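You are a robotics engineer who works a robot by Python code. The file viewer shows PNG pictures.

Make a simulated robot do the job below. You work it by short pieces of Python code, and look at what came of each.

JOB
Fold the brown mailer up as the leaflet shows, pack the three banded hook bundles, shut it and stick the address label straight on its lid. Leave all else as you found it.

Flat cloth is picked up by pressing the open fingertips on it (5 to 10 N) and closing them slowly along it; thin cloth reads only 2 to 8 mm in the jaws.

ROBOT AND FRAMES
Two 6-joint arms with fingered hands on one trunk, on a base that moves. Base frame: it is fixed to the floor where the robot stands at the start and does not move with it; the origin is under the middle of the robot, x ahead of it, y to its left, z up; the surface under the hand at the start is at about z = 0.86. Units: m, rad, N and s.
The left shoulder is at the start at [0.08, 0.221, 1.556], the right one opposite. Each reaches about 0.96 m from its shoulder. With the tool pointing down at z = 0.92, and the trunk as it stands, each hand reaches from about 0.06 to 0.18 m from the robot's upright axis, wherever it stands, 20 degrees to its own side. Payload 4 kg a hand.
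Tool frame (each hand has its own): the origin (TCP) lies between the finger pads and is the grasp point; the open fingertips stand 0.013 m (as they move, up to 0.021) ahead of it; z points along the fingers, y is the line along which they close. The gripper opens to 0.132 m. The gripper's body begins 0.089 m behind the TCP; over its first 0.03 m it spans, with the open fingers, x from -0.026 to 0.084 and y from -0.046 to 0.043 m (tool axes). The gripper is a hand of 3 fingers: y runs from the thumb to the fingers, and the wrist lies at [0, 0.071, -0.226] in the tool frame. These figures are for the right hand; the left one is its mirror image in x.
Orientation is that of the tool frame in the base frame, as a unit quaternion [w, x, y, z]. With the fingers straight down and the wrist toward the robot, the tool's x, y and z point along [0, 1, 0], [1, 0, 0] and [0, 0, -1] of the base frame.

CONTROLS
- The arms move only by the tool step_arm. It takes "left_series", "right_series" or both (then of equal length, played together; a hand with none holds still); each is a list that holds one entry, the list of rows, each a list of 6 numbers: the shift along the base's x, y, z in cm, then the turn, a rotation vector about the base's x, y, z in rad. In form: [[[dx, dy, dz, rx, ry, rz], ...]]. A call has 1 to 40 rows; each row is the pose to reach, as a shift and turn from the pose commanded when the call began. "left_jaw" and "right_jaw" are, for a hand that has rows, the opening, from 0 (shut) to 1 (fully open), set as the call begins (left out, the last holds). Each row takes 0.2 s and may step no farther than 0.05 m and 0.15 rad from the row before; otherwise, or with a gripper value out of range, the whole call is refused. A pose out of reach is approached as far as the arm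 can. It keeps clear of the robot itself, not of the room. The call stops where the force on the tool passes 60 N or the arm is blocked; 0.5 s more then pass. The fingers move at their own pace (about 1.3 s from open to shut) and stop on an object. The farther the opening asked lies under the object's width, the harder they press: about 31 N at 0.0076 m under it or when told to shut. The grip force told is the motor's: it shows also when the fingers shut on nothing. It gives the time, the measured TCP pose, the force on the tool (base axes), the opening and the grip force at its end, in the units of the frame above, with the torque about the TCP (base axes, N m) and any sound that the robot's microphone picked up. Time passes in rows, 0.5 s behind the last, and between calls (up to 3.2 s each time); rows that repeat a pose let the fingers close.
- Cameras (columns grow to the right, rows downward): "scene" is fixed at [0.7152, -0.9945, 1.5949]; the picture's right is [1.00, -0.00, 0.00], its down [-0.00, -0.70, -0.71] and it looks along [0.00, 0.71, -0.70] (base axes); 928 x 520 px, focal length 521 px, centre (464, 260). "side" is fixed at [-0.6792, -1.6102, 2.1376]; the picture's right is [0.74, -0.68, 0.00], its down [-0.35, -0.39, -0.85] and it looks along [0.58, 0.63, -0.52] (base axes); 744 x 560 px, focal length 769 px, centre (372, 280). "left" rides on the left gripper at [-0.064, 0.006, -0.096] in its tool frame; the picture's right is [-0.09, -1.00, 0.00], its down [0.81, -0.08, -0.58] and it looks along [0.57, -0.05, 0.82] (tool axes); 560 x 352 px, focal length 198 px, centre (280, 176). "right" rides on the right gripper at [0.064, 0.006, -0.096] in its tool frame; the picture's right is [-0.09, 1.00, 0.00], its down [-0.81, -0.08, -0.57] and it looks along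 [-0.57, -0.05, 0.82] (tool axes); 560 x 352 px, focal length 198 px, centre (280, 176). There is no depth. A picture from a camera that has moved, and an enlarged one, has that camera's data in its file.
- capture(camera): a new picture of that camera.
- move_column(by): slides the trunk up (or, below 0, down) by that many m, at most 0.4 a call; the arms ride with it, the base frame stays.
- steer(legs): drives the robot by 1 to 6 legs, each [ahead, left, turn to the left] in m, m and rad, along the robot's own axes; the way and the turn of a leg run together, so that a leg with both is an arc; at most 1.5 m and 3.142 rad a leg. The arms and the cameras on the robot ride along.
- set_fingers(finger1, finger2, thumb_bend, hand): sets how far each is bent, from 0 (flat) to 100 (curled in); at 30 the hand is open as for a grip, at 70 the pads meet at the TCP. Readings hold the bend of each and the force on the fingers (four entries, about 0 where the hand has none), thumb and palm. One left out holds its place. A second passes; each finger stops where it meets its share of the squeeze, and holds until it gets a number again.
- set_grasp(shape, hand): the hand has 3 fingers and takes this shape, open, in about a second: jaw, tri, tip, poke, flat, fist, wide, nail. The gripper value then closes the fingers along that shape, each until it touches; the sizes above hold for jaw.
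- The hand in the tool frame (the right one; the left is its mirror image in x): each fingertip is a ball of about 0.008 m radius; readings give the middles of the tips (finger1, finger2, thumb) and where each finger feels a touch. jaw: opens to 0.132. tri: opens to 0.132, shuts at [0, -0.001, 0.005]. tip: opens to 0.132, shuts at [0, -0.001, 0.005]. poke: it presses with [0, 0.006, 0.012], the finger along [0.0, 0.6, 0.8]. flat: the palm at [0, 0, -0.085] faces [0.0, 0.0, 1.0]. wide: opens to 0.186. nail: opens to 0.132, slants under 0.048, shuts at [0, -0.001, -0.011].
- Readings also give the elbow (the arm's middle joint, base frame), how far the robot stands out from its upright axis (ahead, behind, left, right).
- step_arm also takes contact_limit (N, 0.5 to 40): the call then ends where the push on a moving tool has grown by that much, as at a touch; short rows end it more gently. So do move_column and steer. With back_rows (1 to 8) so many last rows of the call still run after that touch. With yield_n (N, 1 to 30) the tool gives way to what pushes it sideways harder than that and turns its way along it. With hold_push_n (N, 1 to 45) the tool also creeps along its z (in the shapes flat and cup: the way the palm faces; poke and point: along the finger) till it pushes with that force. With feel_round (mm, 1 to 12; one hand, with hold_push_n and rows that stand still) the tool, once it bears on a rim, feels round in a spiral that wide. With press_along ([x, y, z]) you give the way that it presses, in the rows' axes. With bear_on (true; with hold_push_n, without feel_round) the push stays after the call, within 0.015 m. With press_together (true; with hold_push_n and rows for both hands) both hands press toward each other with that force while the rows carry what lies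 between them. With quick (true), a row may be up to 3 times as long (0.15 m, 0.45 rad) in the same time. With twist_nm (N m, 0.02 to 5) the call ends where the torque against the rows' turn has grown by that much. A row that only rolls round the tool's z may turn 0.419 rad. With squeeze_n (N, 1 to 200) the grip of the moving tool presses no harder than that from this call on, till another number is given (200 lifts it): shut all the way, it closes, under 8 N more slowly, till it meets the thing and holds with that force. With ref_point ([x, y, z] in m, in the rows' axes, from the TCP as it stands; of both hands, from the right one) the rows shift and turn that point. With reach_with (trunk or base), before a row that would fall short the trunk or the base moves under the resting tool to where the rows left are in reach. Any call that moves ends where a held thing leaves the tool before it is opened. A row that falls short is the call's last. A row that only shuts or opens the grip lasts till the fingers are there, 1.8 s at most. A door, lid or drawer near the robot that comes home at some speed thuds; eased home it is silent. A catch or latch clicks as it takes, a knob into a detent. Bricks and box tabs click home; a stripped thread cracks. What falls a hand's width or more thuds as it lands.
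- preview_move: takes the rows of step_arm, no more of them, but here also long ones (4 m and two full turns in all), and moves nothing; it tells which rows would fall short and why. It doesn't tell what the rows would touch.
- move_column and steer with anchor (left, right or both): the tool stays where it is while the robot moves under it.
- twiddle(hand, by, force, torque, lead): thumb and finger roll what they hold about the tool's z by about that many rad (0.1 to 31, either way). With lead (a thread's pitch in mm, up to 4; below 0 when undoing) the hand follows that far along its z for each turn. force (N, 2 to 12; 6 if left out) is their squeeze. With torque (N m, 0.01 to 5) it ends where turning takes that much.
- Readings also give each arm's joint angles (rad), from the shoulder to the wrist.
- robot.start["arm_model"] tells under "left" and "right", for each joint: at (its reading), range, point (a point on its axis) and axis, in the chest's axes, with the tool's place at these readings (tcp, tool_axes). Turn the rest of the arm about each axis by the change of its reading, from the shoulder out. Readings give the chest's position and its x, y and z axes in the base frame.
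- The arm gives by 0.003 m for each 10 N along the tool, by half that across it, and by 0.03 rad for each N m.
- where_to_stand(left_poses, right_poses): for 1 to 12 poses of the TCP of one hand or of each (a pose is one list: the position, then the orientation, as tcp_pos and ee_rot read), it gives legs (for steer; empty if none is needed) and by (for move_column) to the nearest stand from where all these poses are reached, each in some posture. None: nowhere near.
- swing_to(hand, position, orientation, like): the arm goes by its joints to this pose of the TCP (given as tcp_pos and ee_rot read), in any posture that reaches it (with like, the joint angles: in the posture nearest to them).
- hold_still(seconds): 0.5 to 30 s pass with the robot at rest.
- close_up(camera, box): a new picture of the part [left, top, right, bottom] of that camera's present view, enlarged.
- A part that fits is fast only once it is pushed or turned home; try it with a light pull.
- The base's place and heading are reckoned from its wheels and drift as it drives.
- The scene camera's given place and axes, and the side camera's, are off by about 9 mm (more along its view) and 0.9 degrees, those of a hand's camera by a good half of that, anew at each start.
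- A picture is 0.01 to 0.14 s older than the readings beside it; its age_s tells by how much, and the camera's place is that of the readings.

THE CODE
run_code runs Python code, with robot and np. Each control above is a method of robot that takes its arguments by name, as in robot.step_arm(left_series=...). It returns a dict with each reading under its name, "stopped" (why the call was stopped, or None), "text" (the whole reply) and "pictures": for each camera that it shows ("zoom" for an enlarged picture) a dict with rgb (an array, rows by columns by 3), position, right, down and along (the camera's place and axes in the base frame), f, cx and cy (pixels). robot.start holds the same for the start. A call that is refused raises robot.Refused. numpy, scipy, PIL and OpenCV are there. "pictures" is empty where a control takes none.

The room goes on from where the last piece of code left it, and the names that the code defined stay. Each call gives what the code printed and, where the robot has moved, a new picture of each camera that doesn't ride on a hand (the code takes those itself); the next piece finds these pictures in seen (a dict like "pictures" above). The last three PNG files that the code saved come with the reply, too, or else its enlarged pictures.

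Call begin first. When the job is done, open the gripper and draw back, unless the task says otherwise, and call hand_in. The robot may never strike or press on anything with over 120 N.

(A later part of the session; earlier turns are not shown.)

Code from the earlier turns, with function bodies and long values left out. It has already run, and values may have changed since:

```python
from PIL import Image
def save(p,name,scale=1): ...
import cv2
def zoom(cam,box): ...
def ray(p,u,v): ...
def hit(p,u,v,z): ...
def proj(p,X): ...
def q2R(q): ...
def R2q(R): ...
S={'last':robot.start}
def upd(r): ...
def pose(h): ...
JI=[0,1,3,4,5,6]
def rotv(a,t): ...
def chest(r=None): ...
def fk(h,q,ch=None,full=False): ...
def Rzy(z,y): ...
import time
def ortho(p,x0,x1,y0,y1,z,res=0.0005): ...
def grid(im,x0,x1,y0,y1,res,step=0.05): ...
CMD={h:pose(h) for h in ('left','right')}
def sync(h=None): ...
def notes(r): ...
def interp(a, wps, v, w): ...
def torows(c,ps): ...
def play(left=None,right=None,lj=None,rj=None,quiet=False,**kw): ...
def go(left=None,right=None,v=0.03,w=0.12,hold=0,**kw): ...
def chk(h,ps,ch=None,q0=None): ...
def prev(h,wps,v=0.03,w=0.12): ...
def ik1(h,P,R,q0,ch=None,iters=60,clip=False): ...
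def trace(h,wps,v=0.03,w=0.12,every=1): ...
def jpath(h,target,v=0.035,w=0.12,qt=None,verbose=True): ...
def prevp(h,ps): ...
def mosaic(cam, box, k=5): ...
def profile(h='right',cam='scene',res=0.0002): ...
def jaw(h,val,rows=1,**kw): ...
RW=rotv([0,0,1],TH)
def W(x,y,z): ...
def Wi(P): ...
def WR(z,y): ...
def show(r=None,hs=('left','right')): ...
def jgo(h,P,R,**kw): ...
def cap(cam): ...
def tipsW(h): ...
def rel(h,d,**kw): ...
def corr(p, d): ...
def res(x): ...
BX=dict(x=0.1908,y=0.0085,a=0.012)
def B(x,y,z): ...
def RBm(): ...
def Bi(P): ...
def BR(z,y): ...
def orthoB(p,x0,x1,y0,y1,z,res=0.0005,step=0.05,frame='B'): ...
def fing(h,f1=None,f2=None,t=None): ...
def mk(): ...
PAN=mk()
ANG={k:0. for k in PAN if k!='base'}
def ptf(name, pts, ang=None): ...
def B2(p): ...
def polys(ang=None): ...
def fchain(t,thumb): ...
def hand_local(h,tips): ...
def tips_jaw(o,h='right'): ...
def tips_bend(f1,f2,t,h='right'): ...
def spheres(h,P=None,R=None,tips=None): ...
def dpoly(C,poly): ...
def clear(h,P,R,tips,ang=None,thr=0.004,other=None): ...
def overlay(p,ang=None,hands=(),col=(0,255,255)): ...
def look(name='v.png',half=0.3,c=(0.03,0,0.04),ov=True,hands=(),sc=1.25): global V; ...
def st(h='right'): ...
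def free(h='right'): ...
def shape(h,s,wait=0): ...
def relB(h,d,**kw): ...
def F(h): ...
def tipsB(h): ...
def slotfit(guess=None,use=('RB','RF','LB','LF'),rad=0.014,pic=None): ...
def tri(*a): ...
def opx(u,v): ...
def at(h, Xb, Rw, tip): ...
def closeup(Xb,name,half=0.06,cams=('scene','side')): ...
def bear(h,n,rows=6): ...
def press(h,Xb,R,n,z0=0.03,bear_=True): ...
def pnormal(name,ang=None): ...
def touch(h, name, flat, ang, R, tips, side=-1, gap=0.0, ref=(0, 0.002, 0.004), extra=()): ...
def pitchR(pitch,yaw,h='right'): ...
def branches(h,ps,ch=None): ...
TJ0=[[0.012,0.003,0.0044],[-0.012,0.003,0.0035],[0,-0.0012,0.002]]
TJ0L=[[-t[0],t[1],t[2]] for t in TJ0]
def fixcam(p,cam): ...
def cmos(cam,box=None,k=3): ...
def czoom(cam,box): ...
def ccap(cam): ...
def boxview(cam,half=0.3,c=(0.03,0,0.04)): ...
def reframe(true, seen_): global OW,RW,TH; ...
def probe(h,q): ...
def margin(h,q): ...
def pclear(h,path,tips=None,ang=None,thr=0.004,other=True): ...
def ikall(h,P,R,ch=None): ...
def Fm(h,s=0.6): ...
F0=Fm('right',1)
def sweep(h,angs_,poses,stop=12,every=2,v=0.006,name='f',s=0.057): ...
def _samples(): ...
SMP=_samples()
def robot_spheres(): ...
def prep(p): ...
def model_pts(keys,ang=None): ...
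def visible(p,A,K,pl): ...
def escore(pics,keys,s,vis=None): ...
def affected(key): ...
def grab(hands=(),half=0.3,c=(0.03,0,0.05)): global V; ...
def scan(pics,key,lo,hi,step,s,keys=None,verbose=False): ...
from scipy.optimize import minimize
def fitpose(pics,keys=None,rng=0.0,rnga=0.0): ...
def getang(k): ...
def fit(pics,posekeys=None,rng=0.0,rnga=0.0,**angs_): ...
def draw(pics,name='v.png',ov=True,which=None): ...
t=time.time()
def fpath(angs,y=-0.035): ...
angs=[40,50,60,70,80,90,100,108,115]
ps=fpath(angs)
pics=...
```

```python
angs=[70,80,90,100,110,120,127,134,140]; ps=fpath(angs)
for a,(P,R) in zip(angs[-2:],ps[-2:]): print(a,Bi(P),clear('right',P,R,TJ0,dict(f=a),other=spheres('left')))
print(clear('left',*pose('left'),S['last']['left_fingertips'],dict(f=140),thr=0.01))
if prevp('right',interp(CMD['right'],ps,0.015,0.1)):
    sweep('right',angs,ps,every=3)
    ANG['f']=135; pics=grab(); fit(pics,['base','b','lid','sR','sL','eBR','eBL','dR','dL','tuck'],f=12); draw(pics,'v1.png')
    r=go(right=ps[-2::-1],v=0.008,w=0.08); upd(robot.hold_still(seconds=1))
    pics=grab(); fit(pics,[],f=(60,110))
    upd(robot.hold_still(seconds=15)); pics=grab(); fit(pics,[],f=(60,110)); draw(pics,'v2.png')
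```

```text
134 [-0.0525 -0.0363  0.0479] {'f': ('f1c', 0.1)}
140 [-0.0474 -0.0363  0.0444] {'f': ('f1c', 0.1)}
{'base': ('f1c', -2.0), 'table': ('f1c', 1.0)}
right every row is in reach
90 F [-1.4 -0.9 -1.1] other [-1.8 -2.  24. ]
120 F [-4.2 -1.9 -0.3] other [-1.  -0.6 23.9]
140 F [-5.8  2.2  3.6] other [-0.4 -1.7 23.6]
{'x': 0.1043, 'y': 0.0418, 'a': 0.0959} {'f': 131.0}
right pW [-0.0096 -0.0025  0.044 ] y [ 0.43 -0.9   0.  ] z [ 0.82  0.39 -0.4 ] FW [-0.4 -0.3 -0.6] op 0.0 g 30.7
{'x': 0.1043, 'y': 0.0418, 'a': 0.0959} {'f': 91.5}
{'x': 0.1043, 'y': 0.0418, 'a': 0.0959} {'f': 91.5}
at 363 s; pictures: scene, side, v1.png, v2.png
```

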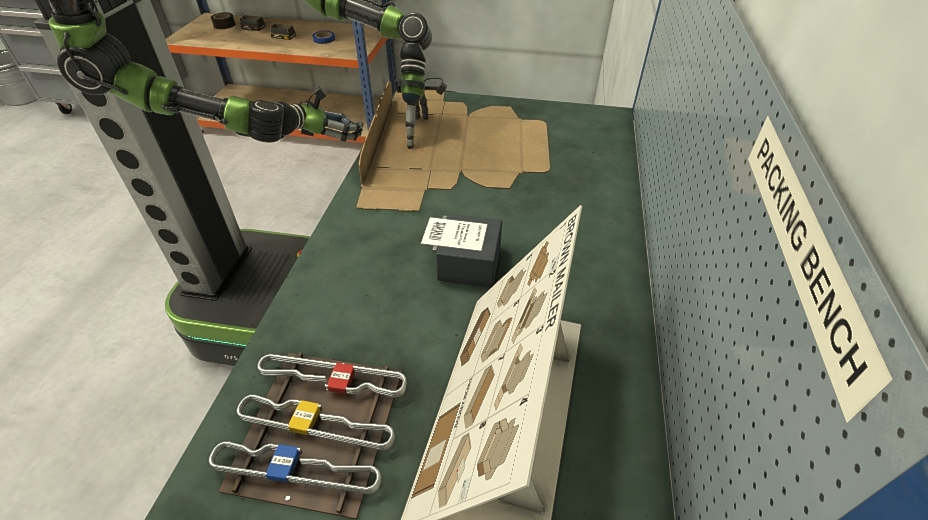

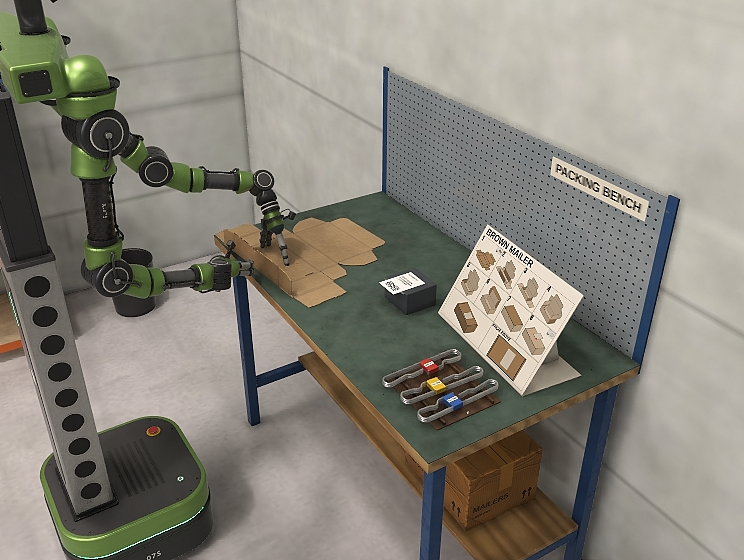

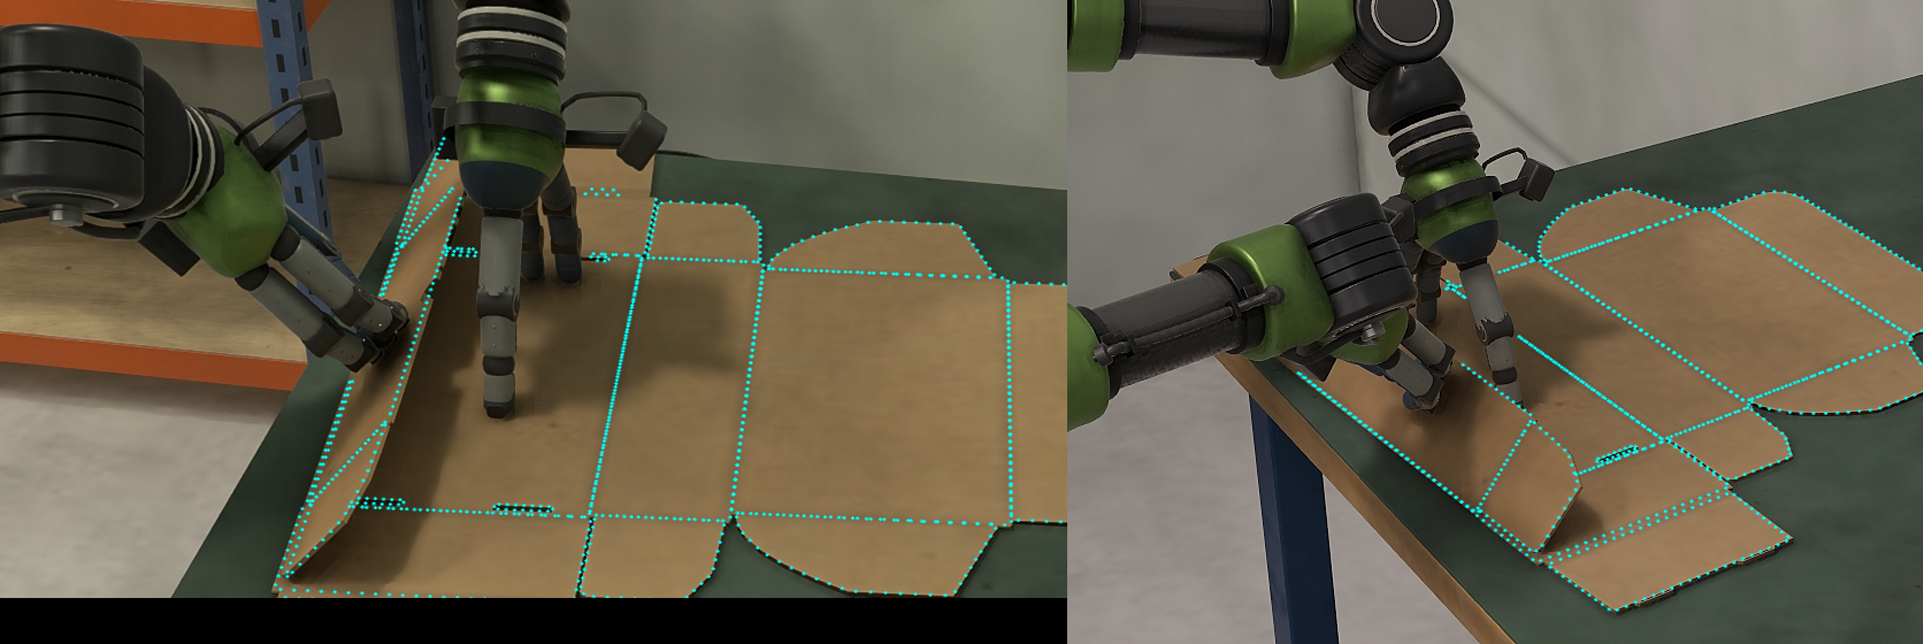

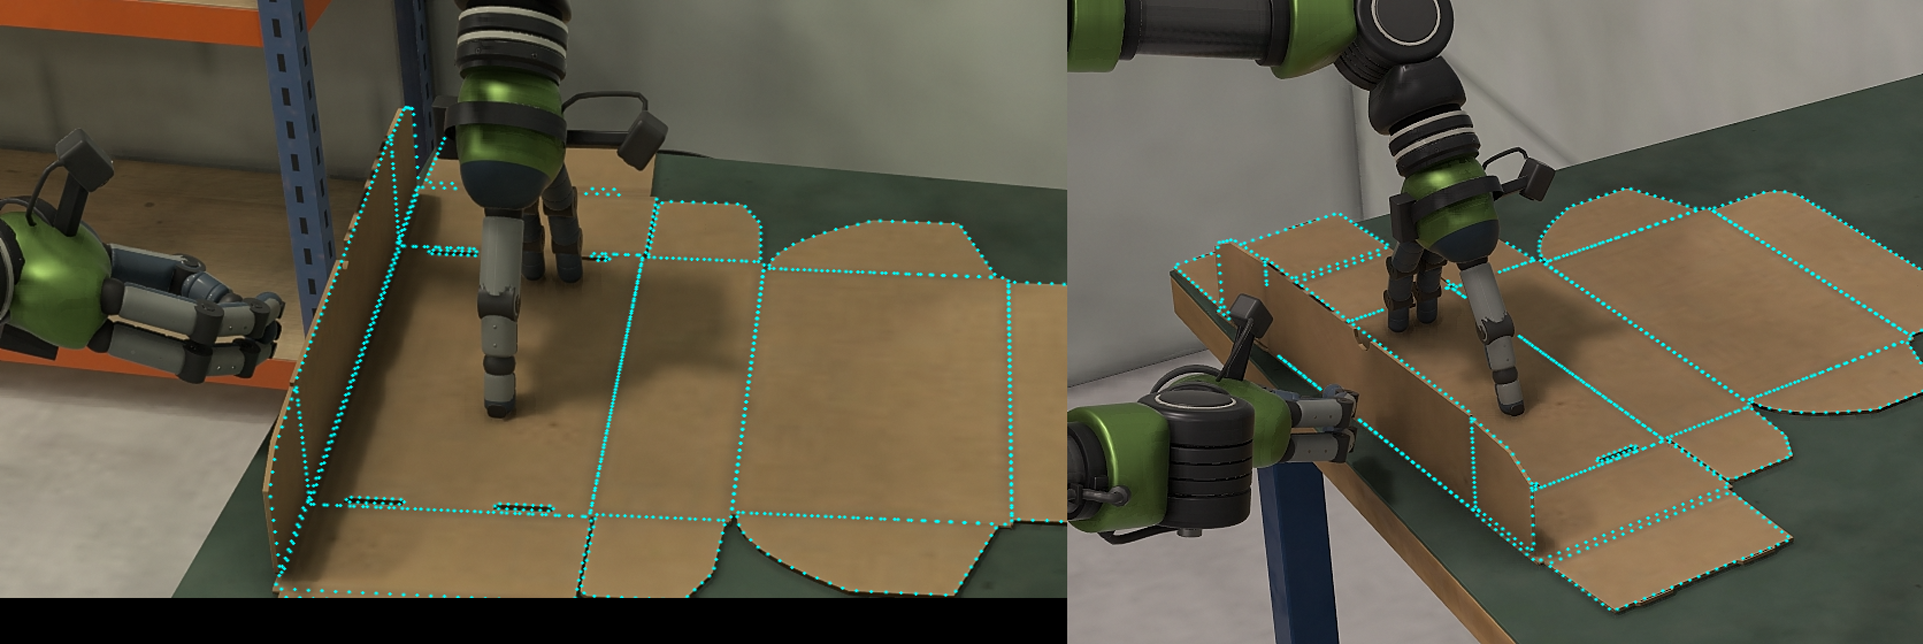

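```python
ANG['f']=90.
r=relB('right',[-0.02,-0.05,0.06],quiet=True); r=jgo('right',W(0.0,-0.25,0.15),WR((0.4,0,-0.9),(-0.2,-1,0)))
r=relB('left',[0,0,0.02],quiet=True); r=go(left=(B(0.0,0.1,0.17),BR((0.4,0,-0.9),(0,1,0))))
def boxposes(a,b,n):
    return [dict(x=a['x']+(b['x']-a['x'])*u,y=a['y']+(b['y']-a['y'])*u,a=a['a']+(b['a']-a['a'])*u) for u in np.linspace(0,1,n)]
def inbox(bx,Xb,Rb):
    Rz=rotv([0,0,1],bx['a']); return (W(*(np.array([bx['x'],bx['y'],0])+Rz@np.array(Xb,float))),RW@Rz@Rb)
BXB=dict(x=0.105,y=0.10,a=-np.pi/2)
for h in ('left','right'):
    for ys in (1,-1):
        for tilt in (0,0.35):
            ps=[inbox(b,(-0.0762,0.03,0.055),Rzy((tilt,0,-1),(ys,0,0))) for b in boxposes(BX,BXB,14)]
            print(h,ys,tilt); branches(h,ps)
print(S['last']['left_joint angles'],S['last']['right_joint angles'])
```

```text
right pW [-0.0029 -0.2505  0.1479] y [-0.17 -0.98 -0.08] z [ 0.41  0.   -0.91] FW [-0.7 -0.4 -0.8] op 0.0 g 31.4
left pW [0.0948 0.1407 0.1586] y [-0.09  1.   -0.  ] z [ 0.4   0.03 -0.91] FW [-0.8  0.7  0.1] op 0.1319 g 0.0
left 1 0
left 1 0.35
  start [-0.37  0.29  1.37  0.17 -1.98  0.51] end [-0.1   0.58  0.92 -0.36 -1.54 -1.46] margin -0.02 bad []
left -1 0
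  start [-0.43  0.13  1.55 -0.37 -1.09 -2.54] end [ 0.01  0.57  0.9   0.7  -1.5  -4.79] margin -1.78 bad []
  start [-0.43  0.13  1.55  2.77  1.09  0.6 ] end [ 0.01  0.57  0.9   3.84  1.5  -1.65] margin -0.98 bad []
left -1 0.35
  start [-0.53 -0.02  1.63  2.39  0.82  0.92] end [ 0.14  0.65  0.65  4.16  1.55 -1.87] margin -1.32 bad []
  start [-0.53 -0.02  1.63 -0.75 -0.82 -2.22] end [ 0.14  0.65  0.65  1.02 -1.55 -5.01] margin -2.01 bad []
right 1 0
  start [-0.47  0.7   0.67  0.27 -2.02  0.41] end [-0.49  0.83  0.47  0.68 -1.03  1.81] margin -0.01 bad [5, 6, 7, 8, 9, 10, 11, 12]
  start [-0.47  0.7   0.67 -2.87  2.02 -2.73] end [-0.49  0.91  0.3  -2.43  0.97 -1.4 ] margin -0.02 bad [5, 6, 7, 8, 9, 10, 11, 12]
right 1 0.35
  start [-0.53  0.41  1.2   0.16 -1.93  0.47] end [-0.59  1.    0.2   0.33 -0.99  2.02] margin 0.08 bad [8, 9, 10, 11, 12, 13]
right -1 0
  start [-0.59  0.24  1.41 -0.36 -1.04 -2.57] end [-0.67  1.02  0.17 -0.48 -1.64 -0.81] margin 0.14 bad [8, 9, 10, 11, 12, 13]
  start [-0.59  0.24  1.41  2.78  1.04  0.58] end [-0.67  1.04  0.12  2.67  1.63  2.34] margin 0.08 bad [8, 9, 10, 11, 12, 13]
right -1 0.35
  start [-0.67  0.08  1.51  2.42  0.78  0.88] end [-0.74  1.08  0.02  2.55  1.87  2.46] margin -0.02 bad [7, 8, 9, 10, 11, 12, 13]
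  start [-0.67  0.08  1.51 -0.72 -0.78 -2.26] end [-0.74  1.08  0.01 -0.59 -1.87 -0.68] margin -0.02 bad [7, 8, 9, 10, 11, 12, 13]
[-0.08, 0.161, 0.0, 1.77, 0.63, -1.429, 1.656] [0.346, -0.07, 0.0, 1.984, 0.831, -1.618, 1.429]
at 369 s; pictures: scene, side
```

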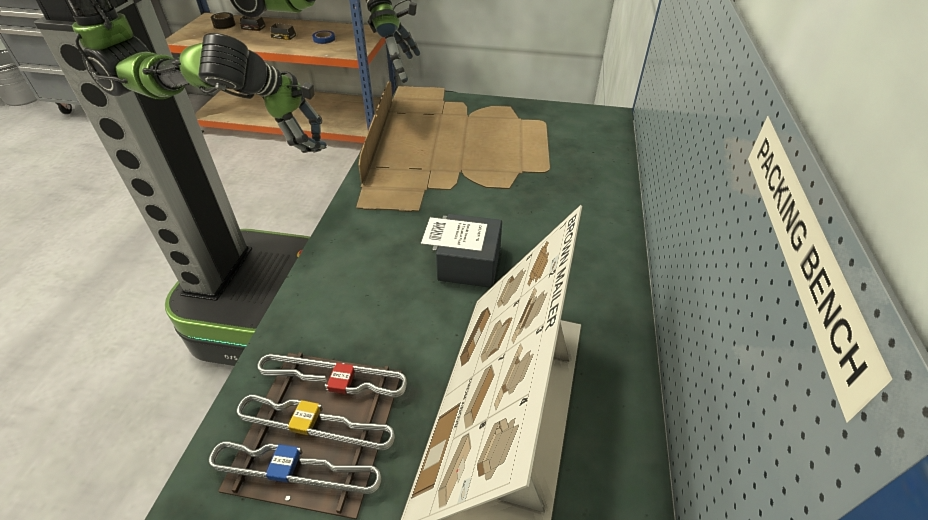

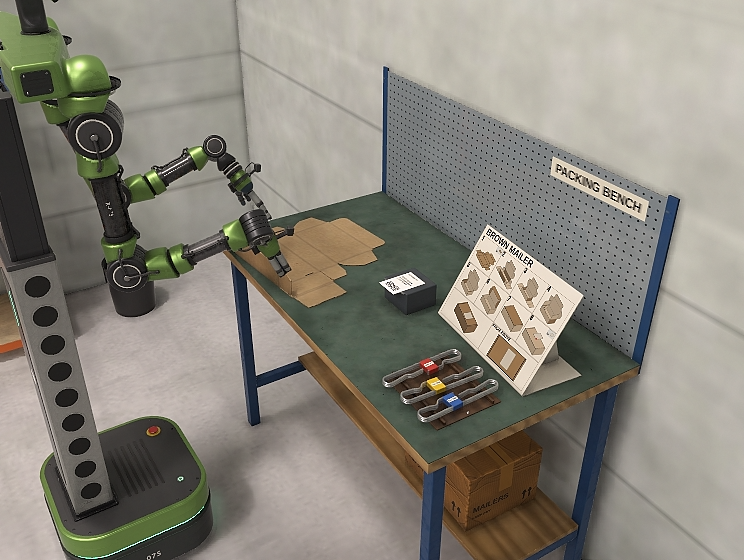

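```python
BXB=dict(x=0.105,y=0.07,a=-np.pi/2)
Rp=Rzy((0.47,0,-1),(1,0,0)); Xp=np.array([-0.0762,0.035,0.057])
Xt=Xp-Rp@np.array([0,0,0.004])
ps=[inbox(b,Xt,Rp) for b in boxposes(BX,BXB,20)]
branches('left',ps)
up=(ps[0][0]+RBm()@[-0.012,0,0.045],ps[0][1]); branches('left',[up])
jaw('left',0.4)
path=jpath('left',up); print(pclear('left',path))
if prevp('left',path):
    play(left=path)
    path=interp(CMD['left'],[ps[0]],0.01,0.1); print(pclear('left',path))
    if prevp('left',path): play(left=path)
pics=grab(('left',)); fit(pics,['base','b','lid','sR','sL','eBR','eBL','dR','dL','tuck'],f=6); draw(pics,which=[0,2])
```

```text
start [-0.38  0.22  1.48  0.13 -1.93  0.51] end [-0.1   0.6   0.9  -0.26 -1.53 -1.45] margin 0.05 bad []
  start [-0.4   0.2   1.64  0.14 -2.06  0.54] end [-0.4   0.2   1.64  0.14 -2.06  0.54] margin -0.06 bad []
no IK
Traceback (most recent call last):
  File "code51", line 9, in <module>
    path=jpath('left',up); print(pclear('left',path))
                                 ~~~~~~^^^^^^^^^^^^^
  File "code42", line 6, in pclear
    for i,(p,r_) in enumerate(path):
                    ~~~~~~~~~^^^^^^
TypeError: 'NoneType' object is not iterable
at 371 s; pictures: scene, side
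```

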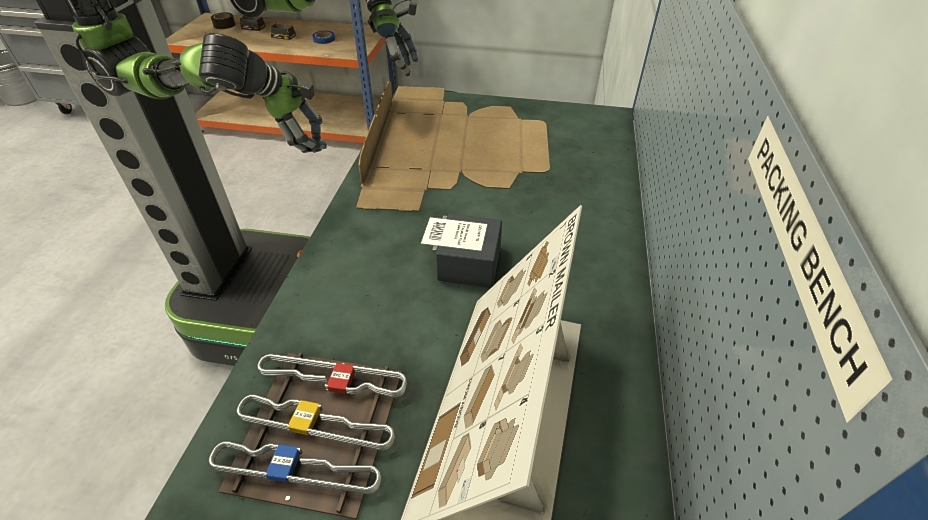

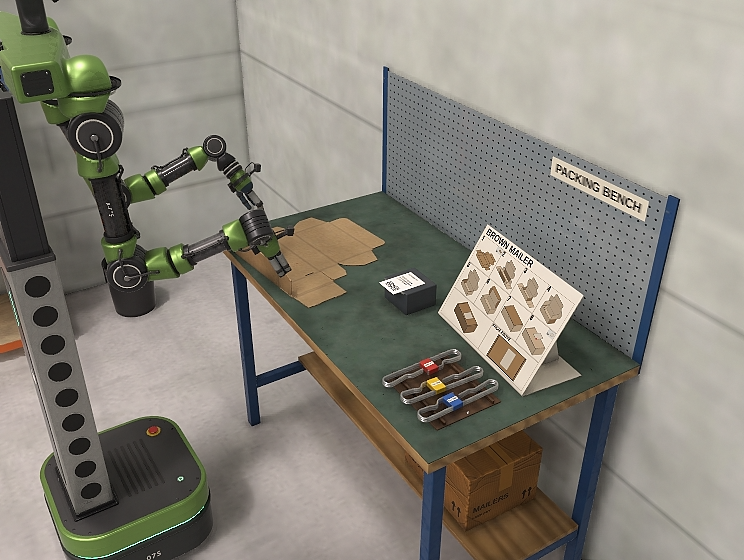

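```python
r=upd(robot.move_column(by=0.05)); sync()
up=(ps[0][0]+RBm()@[-0.012,0,0.05],RBm()@Rzy((0.6,0,-1),(1,0.15,0))); branches('left',[up]); branches('left',ps)
path=jpath('left',up); print(pclear('left',path))
if prevp('left',path):
    play(left=path)
    path=interp(CMD['left'],[ps[0]],0.01,0.1); print(pclear('left',path))
    if prevp('left',path): play(left=path)
pics=grab(('left',)); fit(pics,['base','b','lid','sR','sL','eBR','eBL','dR','dL','tuck'],f=6); draw(pics,which=[0,2])
```

```text
start [-0.4   0.11  1.6   0.17 -1.79  0.67] end [-0.4   0.11  1.6   0.17 -1.79  0.67] margin 0.21 bad []
  start [-0.38  0.23  1.32  0.12 -1.78  0.49] end [-0.1   0.67  0.62 -0.27 -1.33 -1.4 ] margin 0.2 bad []
left qt [-0.4   0.11  1.6   0.17 -1.79  0.67]
  path box [0.491  0.2536 0.9706] [0.5804 0.3072 1.0589] 12
[]
left every row is in reach
left pW [0.0122 0.0662 0.1097] y [0.82 0.25 0.51] z [ 0.51  0.05 -0.86] FW [-0.3  0.3 -0.1] op 0.0525 g 0.0
[]
left every row is in reach
left pW [0.0221 0.0679 0.0617] y [0.9  0.09 0.42] z [ 0.42  0.04 -0.91] FW [-0.8  0.8 -0.6] op 0.0525 g 0.2
{'x': 0.1041, 'y': 0.0421, 'a': 0.0951} {'f': 91.0}
at 377 s; pictures: scene, side, v.png
```

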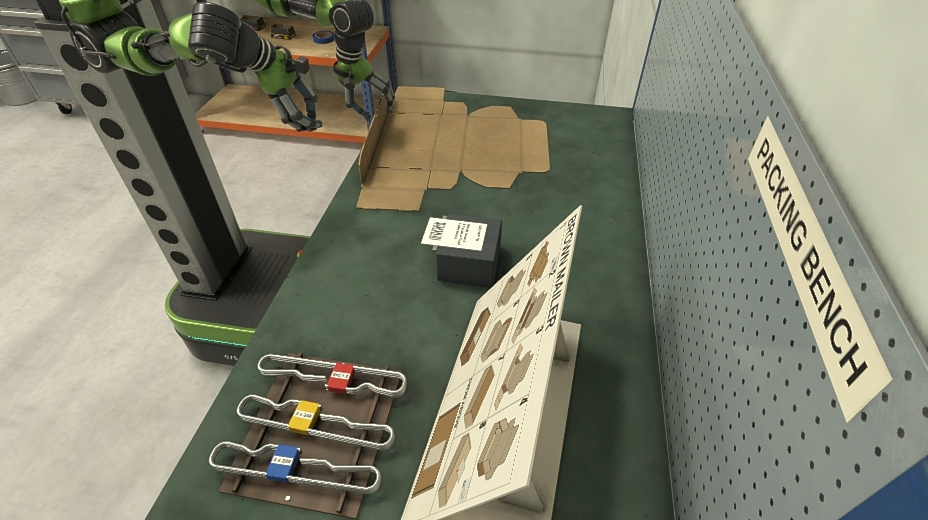

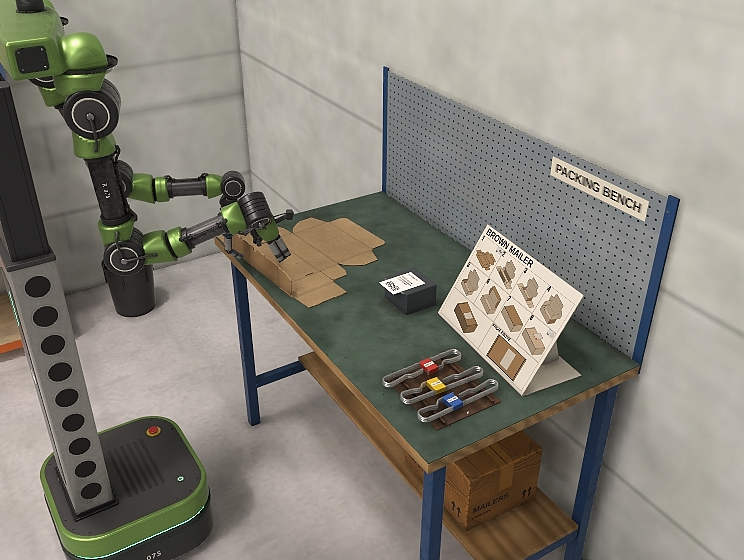

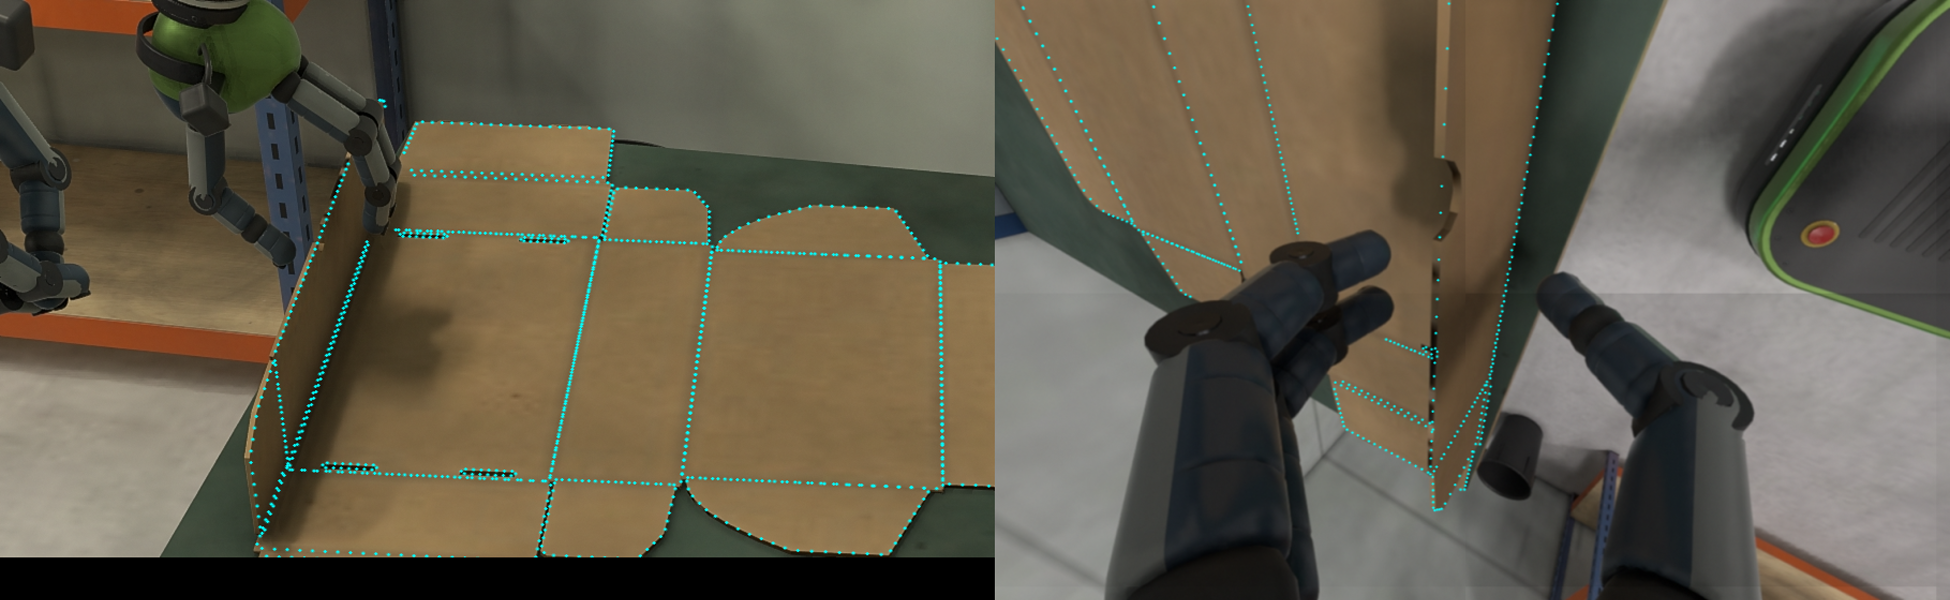

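```python
r=jaw('left',0.0,rows=3,squeeze_n=20); show(r,['left']); st('left')
bxs=boxposes(BX,BXB,21); ps=[inbox(b,Xt,Rp) for b in bxs]
print(prevp('left',ps[1:]))
for i in range(1,21,5):
    r=go(left=ps[i:i+5],v=0.008,w=0.045,quiet=True); print(i,F('left').round(1),r['left_ft_torque'],r['left_opening'],r['stopped'])
    if r['stopped'] or np.linalg.norm(F('left'))>6: break
BX.update(bxs[min(i+4,20)])
pics=grab(half=0.36,c=(0.08,0,0.03)); fit(pics,['base','b','lid','sR','sL','eBR','eBL','dR','dL','tuck'],0.008,0.06,f=10); draw(pics)
```

```text
left pW [0.0218 0.068  0.0614] y [0.9  0.09 0.42] z [ 0.42  0.05 -0.91] FW [-0.5  0.3 -0.2] op 0.0035 g 19.9
[[-0.0122, 0.0072, 0.0055], [0.0116, 0.0073, 0.0038], [0.0002, -0.0091, 0.003]] [71.0, 71.0, 69.0] [6.3, 7.2, 0.0, 0.0, 13.7, 0.0] 19.9 [[-0.0121, 0.0007, 0.0029], [0.0121, 0.0012, 0.0018], [-0.0002, -0.0027, 0.0051]]
left every row is in reach
True
1 [ 0.2  0.1 -0.4] [0.0, 0.06, 0.05] 0.0031 None
6 [ 0.1 -0.6 -0.1] [0.02, 0.0, 0.07] 0.0031 None
11 [0.2 0.5 0.5] [0.06, 0.02, 0.03] 0.0031 None
16 [ 0.8 -0.5 -0.5] [0.06, 0.05, 0.02] 0.0024 None
{'x': 0.1087, 'y': 0.0587, 'a': -1.4671} {'f': 78.0}
at 391 s; pictures: scene, side, v.png
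```

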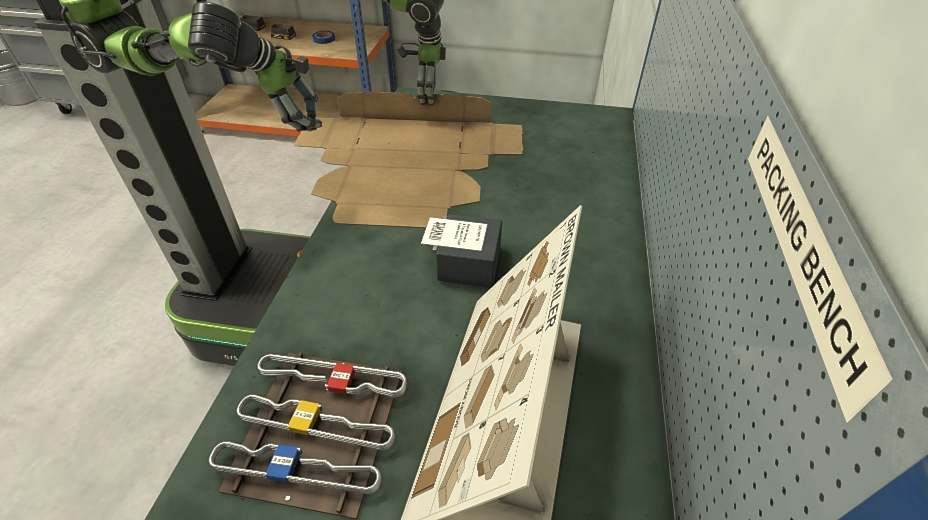

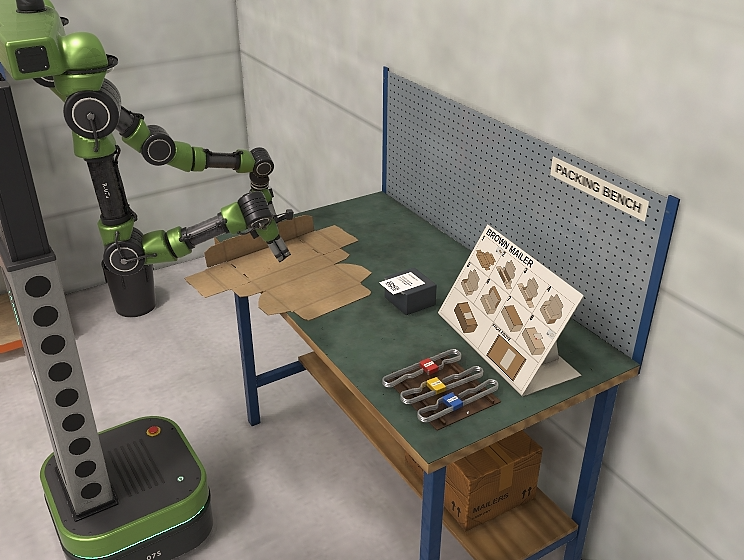

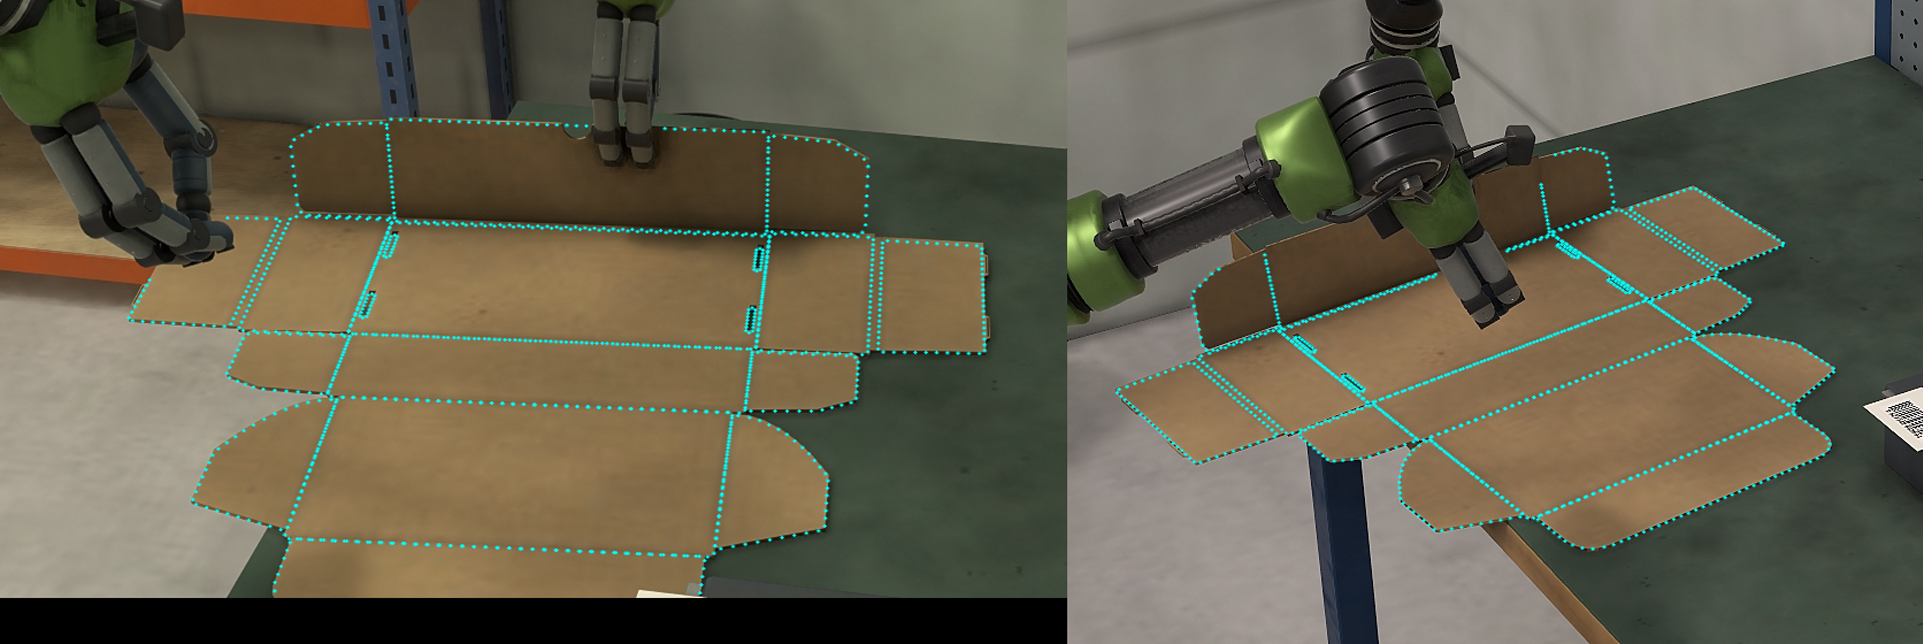

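```python
P,R=CMD['left']; r=go(left=(P+RW@[-0.006,0,0],rotv([0,0,1],-0.11)@R),v=0.004,w=0.03,quiet=True)
jaw('left',0.4); r=rel('left',[0,0.015,0.07])
PK=['base','b','lid','sR','sL','eBR','eBL','dR','dL','tuck']
BX.update(a=-1.57,x=0.1); ANG['f']=90; pics=grab(half=0.36,c=(0.08,0,0.03)); fit(pics,PK,0.008,0.04,f=10)
def pyR(pitch,yaw,s,roll=0):   # in W; s=+1: tool y to the left
    p,y=np.radians(pitch),np.radians(yaw)
    return RW@rotv([0,0,1],y)@Rzy((np.cos(p),0,-np.sin(p)),(0,s,0))@rotv([0,0,1],np.radians(roll))
def bpath(angs,s=1):
    out=[]
    for a in angs:
        R=pyR(np.interp(a,[0,60,135],[-14,0,25]),np.interp(a,[0,60,135],[35,50,50]),s)
        out.append((touch('right','b',(0.0762+np.interp(a,[0,135],[0.06,0.056]),-0.12),dict(b=a),R,TJ0,ref=TJ0[1],extra=('eBR',)),R))
    return out
angs=list(range(0,141,10)); ps=bpath(angs)
Lp=(B(-0.02,-0.06,0.015),WR((0,0,-1),(0,1,0))); Lh=spheres('left',*Lp,TJ0L)
for a,(P,R) in zip(angs,ps): print(a,Bi(P),clear('right',P,R,TJ0,dict(b=a),thr=0.008,other=Lh if a<105 else None))
branches('right',ps); print(S['last']['right_joint angles'])
print([ (a,clear('left',*Lp,TJ0L,dict(b=a),thr=0.01)) for a in (100,110)], ikall('left',*Lp))
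```

```text
left pW [0.1347 0.1639 0.1318] y [-0.1  -0.9   0.43] z [-0.05 -0.43 -0.9 ] FW [-0.2 -0.6 -0.5] op 0.0531 g 0.0
{'x': 0.0946, 'y': 0.0606, 'a': -1.5796} {'f': 77.0}
0 [ 0.1389 -0.1187 -0.0205] {'b': ('f2c', 0.1), 'eBR': ('f2c', 2.3)}
10 [ 0.1396 -0.1189 -0.01  ] {'b': ('f2c', 0.1), 'eBR': ('f2b', 1.0)}
20 [ 0.1387 -0.1192  0.0001] {'b': ('f2c', 0.1), 'eBR': ('f2b', 0.1)}
30 [ 0.1364 -0.1194  0.0093] {'b': ('f2c', 0.4), 'eBR': ('f2b', 0.0)}
40 [ 0.1325 -0.1196  0.0184] {'b': ('f2c', 0.5), 'eBR': ('f2b', 0.0)}
50 [ 0.1269 -0.1198  0.0268] {'b': ('f2c', 0.5), 'eBR': ('f2b', 0.0)}
60 [ 0.1196 -0.1199  0.0343] {'b': ('f2c', 0.5), 'eBR': ('f2b', 0.0)}
70 [ 0.1121 -0.1204  0.0402] {'b': ('f2c', 0.6), 'eBR': ('f2b', 0.0)}
80 [ 0.1034 -0.1208  0.0447] {'b': ('f2c', 0.6), 'eBR': ('f2b', 0.0)}
90 [ 0.0939 -0.1212  0.0476] {'b': ('f2c', 0.6), 'eBR': ('f2b', 0.0)}
100 [ 0.0839 -0.1216  0.0487] {'b': ('f2c', 0.4), 'eBR': ('f2b', 0.0)}
110 [ 0.0765 -0.122   0.0489] {'b': ('f1c', 0.2), 'eBR': ('f1b', 0.0)}
120 [ 0.0695 -0.1224  0.0483] {'b': ('f1c', 0.0), 'eBR': ('f1c', 0.5)}
130 [ 0.0626 -0.1228  0.047 ] {'b': ('f1c', 0.0), 'eBR': ('f1c', 1.1)}
140 [ 0.0556 -0.1229  0.0448] {'b': ('f1c', 0.0), 'eBR': ('f1c', 1.5)}
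[0.346, -0.07, 0.0, 1.988, 0.833, -1.618, 1.429]
[(100, {'base': ('f1c', -0.4), 'table': ('f1c', 2.6)}), (110, {'base': ('f1c', -0.4), 'lid': ('palm', 1.1), 'table': ('f1c', 2.6)})] [array([-0.1838,  0.3178,  0.    ,  1.039 ,  0.7177, -1.291 ,  1.5713]), array([-0.1835,  0.3177,  0.    ,  1.0391, -2.4241,  1.2911, -1.5702])]
at 395 s; pictures: scene, side, 596_zoom.png, 597_zoom.png
```

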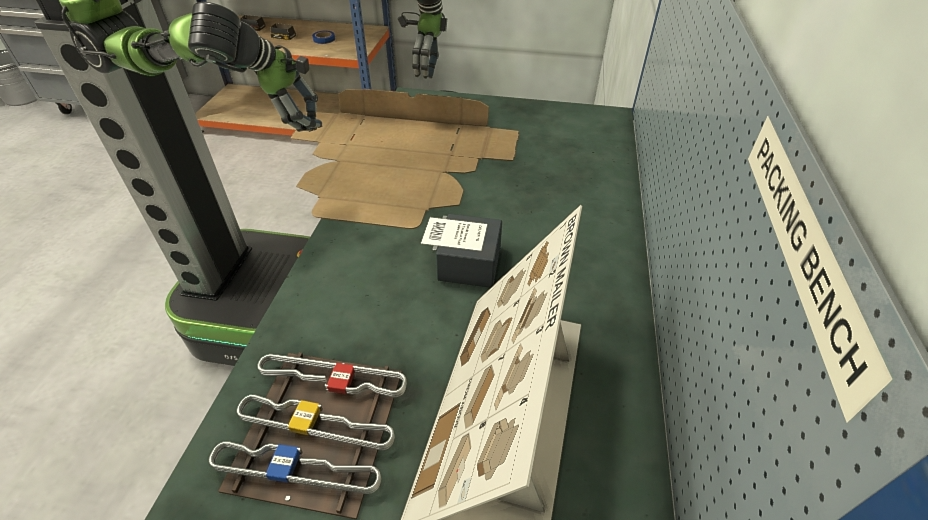

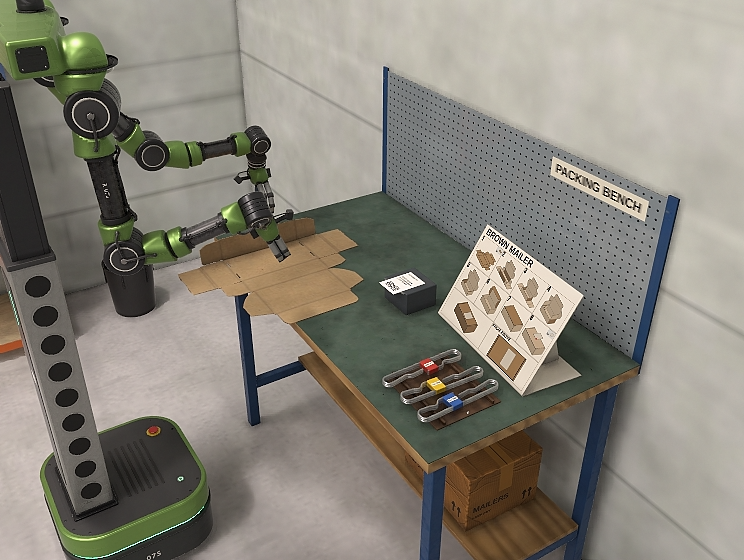

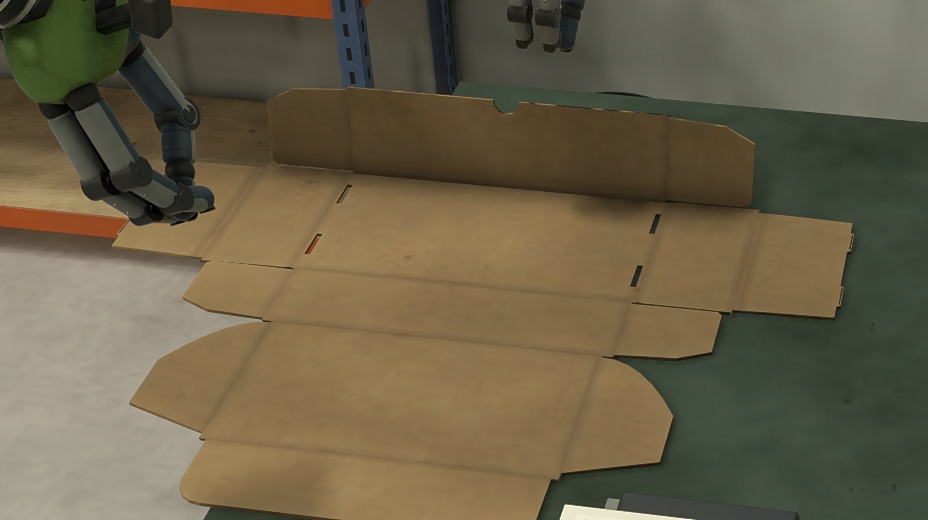

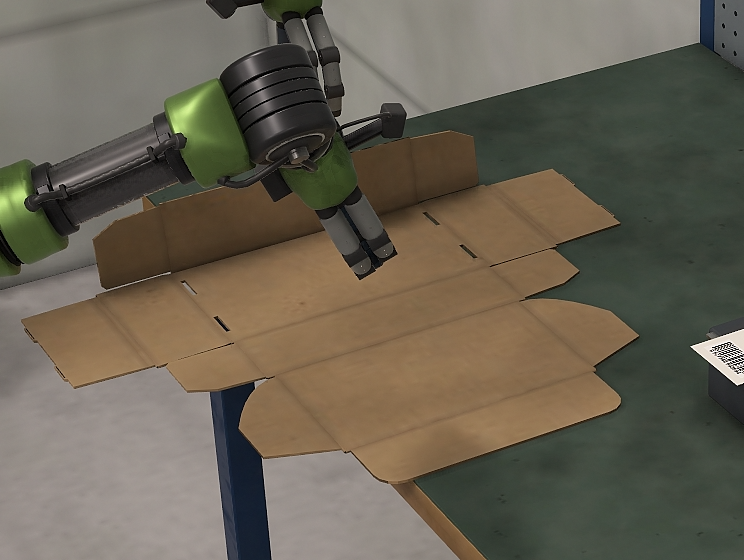

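```python
def chz(dz,dx=0,dy=0):
    c,R_=chest(); return (c+RW@np.array([dx,dy,dz]),R_)
def bpath(angs,s=1,p0=-14,y1=58):
    out=[]
    for a in angs:
        R=pyR(np.interp(a,[0,60,135],[p0,-3,25]),np.interp(a,[0,50,135],[40,y1,y1-5]),s)
        out.append((touch('right','b',(0.0762+np.interp(a,[0,135],[0.06,0.056]),np.interp(a,[0,40],[-0.116,-0.112])),dict(b=a),R,TJ0,ref=TJ0[1],extra=('eBR',)),R))
    return out
ps=bpath(angs)
for a,(P,R) in list(zip(angs,ps))[::2]: print(a,Bi(P),clear('right',P,R,TJ0,dict(b=a),thr=0.008))
for dz in (-0.12,-0.17,-0.22):
    print(dz); branches('right',ps,chz(dz)); print('  left',[q[JI].round(2) for q in ikall('left',*Lp,chz(dz))][:1])
```

```text
0 [ 0.1388 -0.1144 -0.0205] {'b': ('f2c', 0.1), 'eBR': ('f2b', 2.7)}
20 [ 0.1383 -0.1126  0.0004] {'b': ('f2c', 0.1), 'eBR': ('f2b', 1.1)}
40 [ 0.1308 -0.1107  0.0197] {'b': ('f2c', 0.1), 'eBR': ('f2b', 1.6), 'table': ('tha', 7.6)}
60 [ 0.1176 -0.111   0.035 ] {'b': ('f2c', 0.1), 'eBR': ('f2b', 1.9)}
80 [ 0.101  -0.1119  0.0449] {'b': ('f2c', 0.1), 'eBR': ('f2b', 1.2)}
100 [ 0.083  -0.1129  0.0484] {'b': ('f1c', 0.0), 'eBR': ('f1b', 1.2)}
120 [ 0.0695 -0.1138  0.0482] {'b': ('f1c', 0.0), 'eBR': ('f1b', 1.9)}
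140 [ 0.0556 -0.1145  0.0447] {'b': ('f1c', 0.0), 'eBR': ('f1c', 3.4)}
-0.12
  start [-0.19 -0.11  0.88 -2.9  -1.01  1.56] end [-0.36 -0.33  1.81 -3.74  0.3   1.92] margin -1.16 bad [11, 12]
  start [-0.19 -0.11  0.88  0.24  1.01 -1.58] end [-0.35 -0.33  1.81 -0.6  -0.3  -1.22] margin 0.03 bad [11, 12]
  left [array([-0.18,  0.27,  1.46,  0.68, -1.58,  1.81])]
-0.17
  start [-0.19 -0.24  1.21 -2.86 -0.82  1.5 ] end [-0.35 -0.35  1.97 -6.7  -0.42  4.86] margin -3.84 bad [10, 11]
  start [-0.19 -0.24  1.21  0.28  0.82 -1.64] end [-0.35 -0.35  1.97 -3.56  0.42  1.72] margin -0.7 bad [10, 11]
  left [array([-0.18,  0.28,  1.59,  0.69, -1.69,  1.9 ])]
-0.22
  start [-0.19 -0.33  1.45  0.33  0.66 -1.71] end [-0.35 -0.34  2.12 -3.46  0.56  1.61] margin -0.6 bad []
  start [-0.19 -0.33  1.45 -2.81 -0.67  1.43] end [-0.35 -0.34  2.12 -6.6  -0.56  4.75] margin -3.74 bad []
  left [array([-0.18,  0.32,  1.69,  0.7 , -1.79,  1.99])]
at 395 s; pictures: none, as the robot has not moved
```

```python
def sgo(h,P,R,tips=None,thr=0.004,**kw):
    path=jpath(h,(P,R),verbose=False)
    if path is None: return None
    c=pclear(h,path,tips,thr=thr)
    if c: print('CLEAR',c[:4]); return None
    t=robot.preview_move(**{h+'_series':[torows(CMD[h],path[:40])]})['text']
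    if 'every row' not in t: print(t[:300]); return None
    return play(**{h:path},**kw)
def lgo(h,wps,tips=None,thr=0.004,v=0.02,w=0.12,check=True,**kw):
    path=interp(CMD[h],wps if isinstance(wps,list) else [wps],v,w)
    c=pclear(h,path,tips,thr=thr) if check else None
    if c: print('CLEAR',c[:4]); return None
    t=robot.preview_move(**{h+'_series':[torows(CMD[h],path[:40])]})['text']
    if 'every row' not in t: print(t[:300]); return None
    return play(**{h:path},**kw)
def column(by,**kw):
    r=upd(robot.move_column(by=by,**kw)); notes(r); sync(); print('chest z',r['chest position'][2]); return r
sgo('left',W(0.05,0.15,0.26),WR((0.5,0,-0.85),(0,1,0)))
sgo('right',W(-0.02,-0.38,0.3),WR((0.6,0,-0.8),(0,-1,0)))
column(-0.12)
jaw('left',0.0,squeeze_n=200)
pics=grab(('left',),half=0.36,c=(0.08,0,0.03)); fit(pics,PK,f=(70,100)); draw(pics,which=[1,2])
```

```text
left pW [0.0498 0.1499 0.2608] y [0. 1. 0.] z [ 0.51  0.   -0.86] FW [-0.5 -0.6  0.6] op 0.0532 g 0.1
right pW [-0.0227 -0.3812  0.3026] y [ 0. -1.  0.] z [ 0.6 -0.  -0.8] FW [ 0.5  0.7 -0.2] op 0.0 g 30.8
chest z 1.4356
{'x': 0.0944, 'y': 0.0606, 'a': -1.5777} {'f': 77.5}
at 409 s; pictures: scene, side, v.png
```

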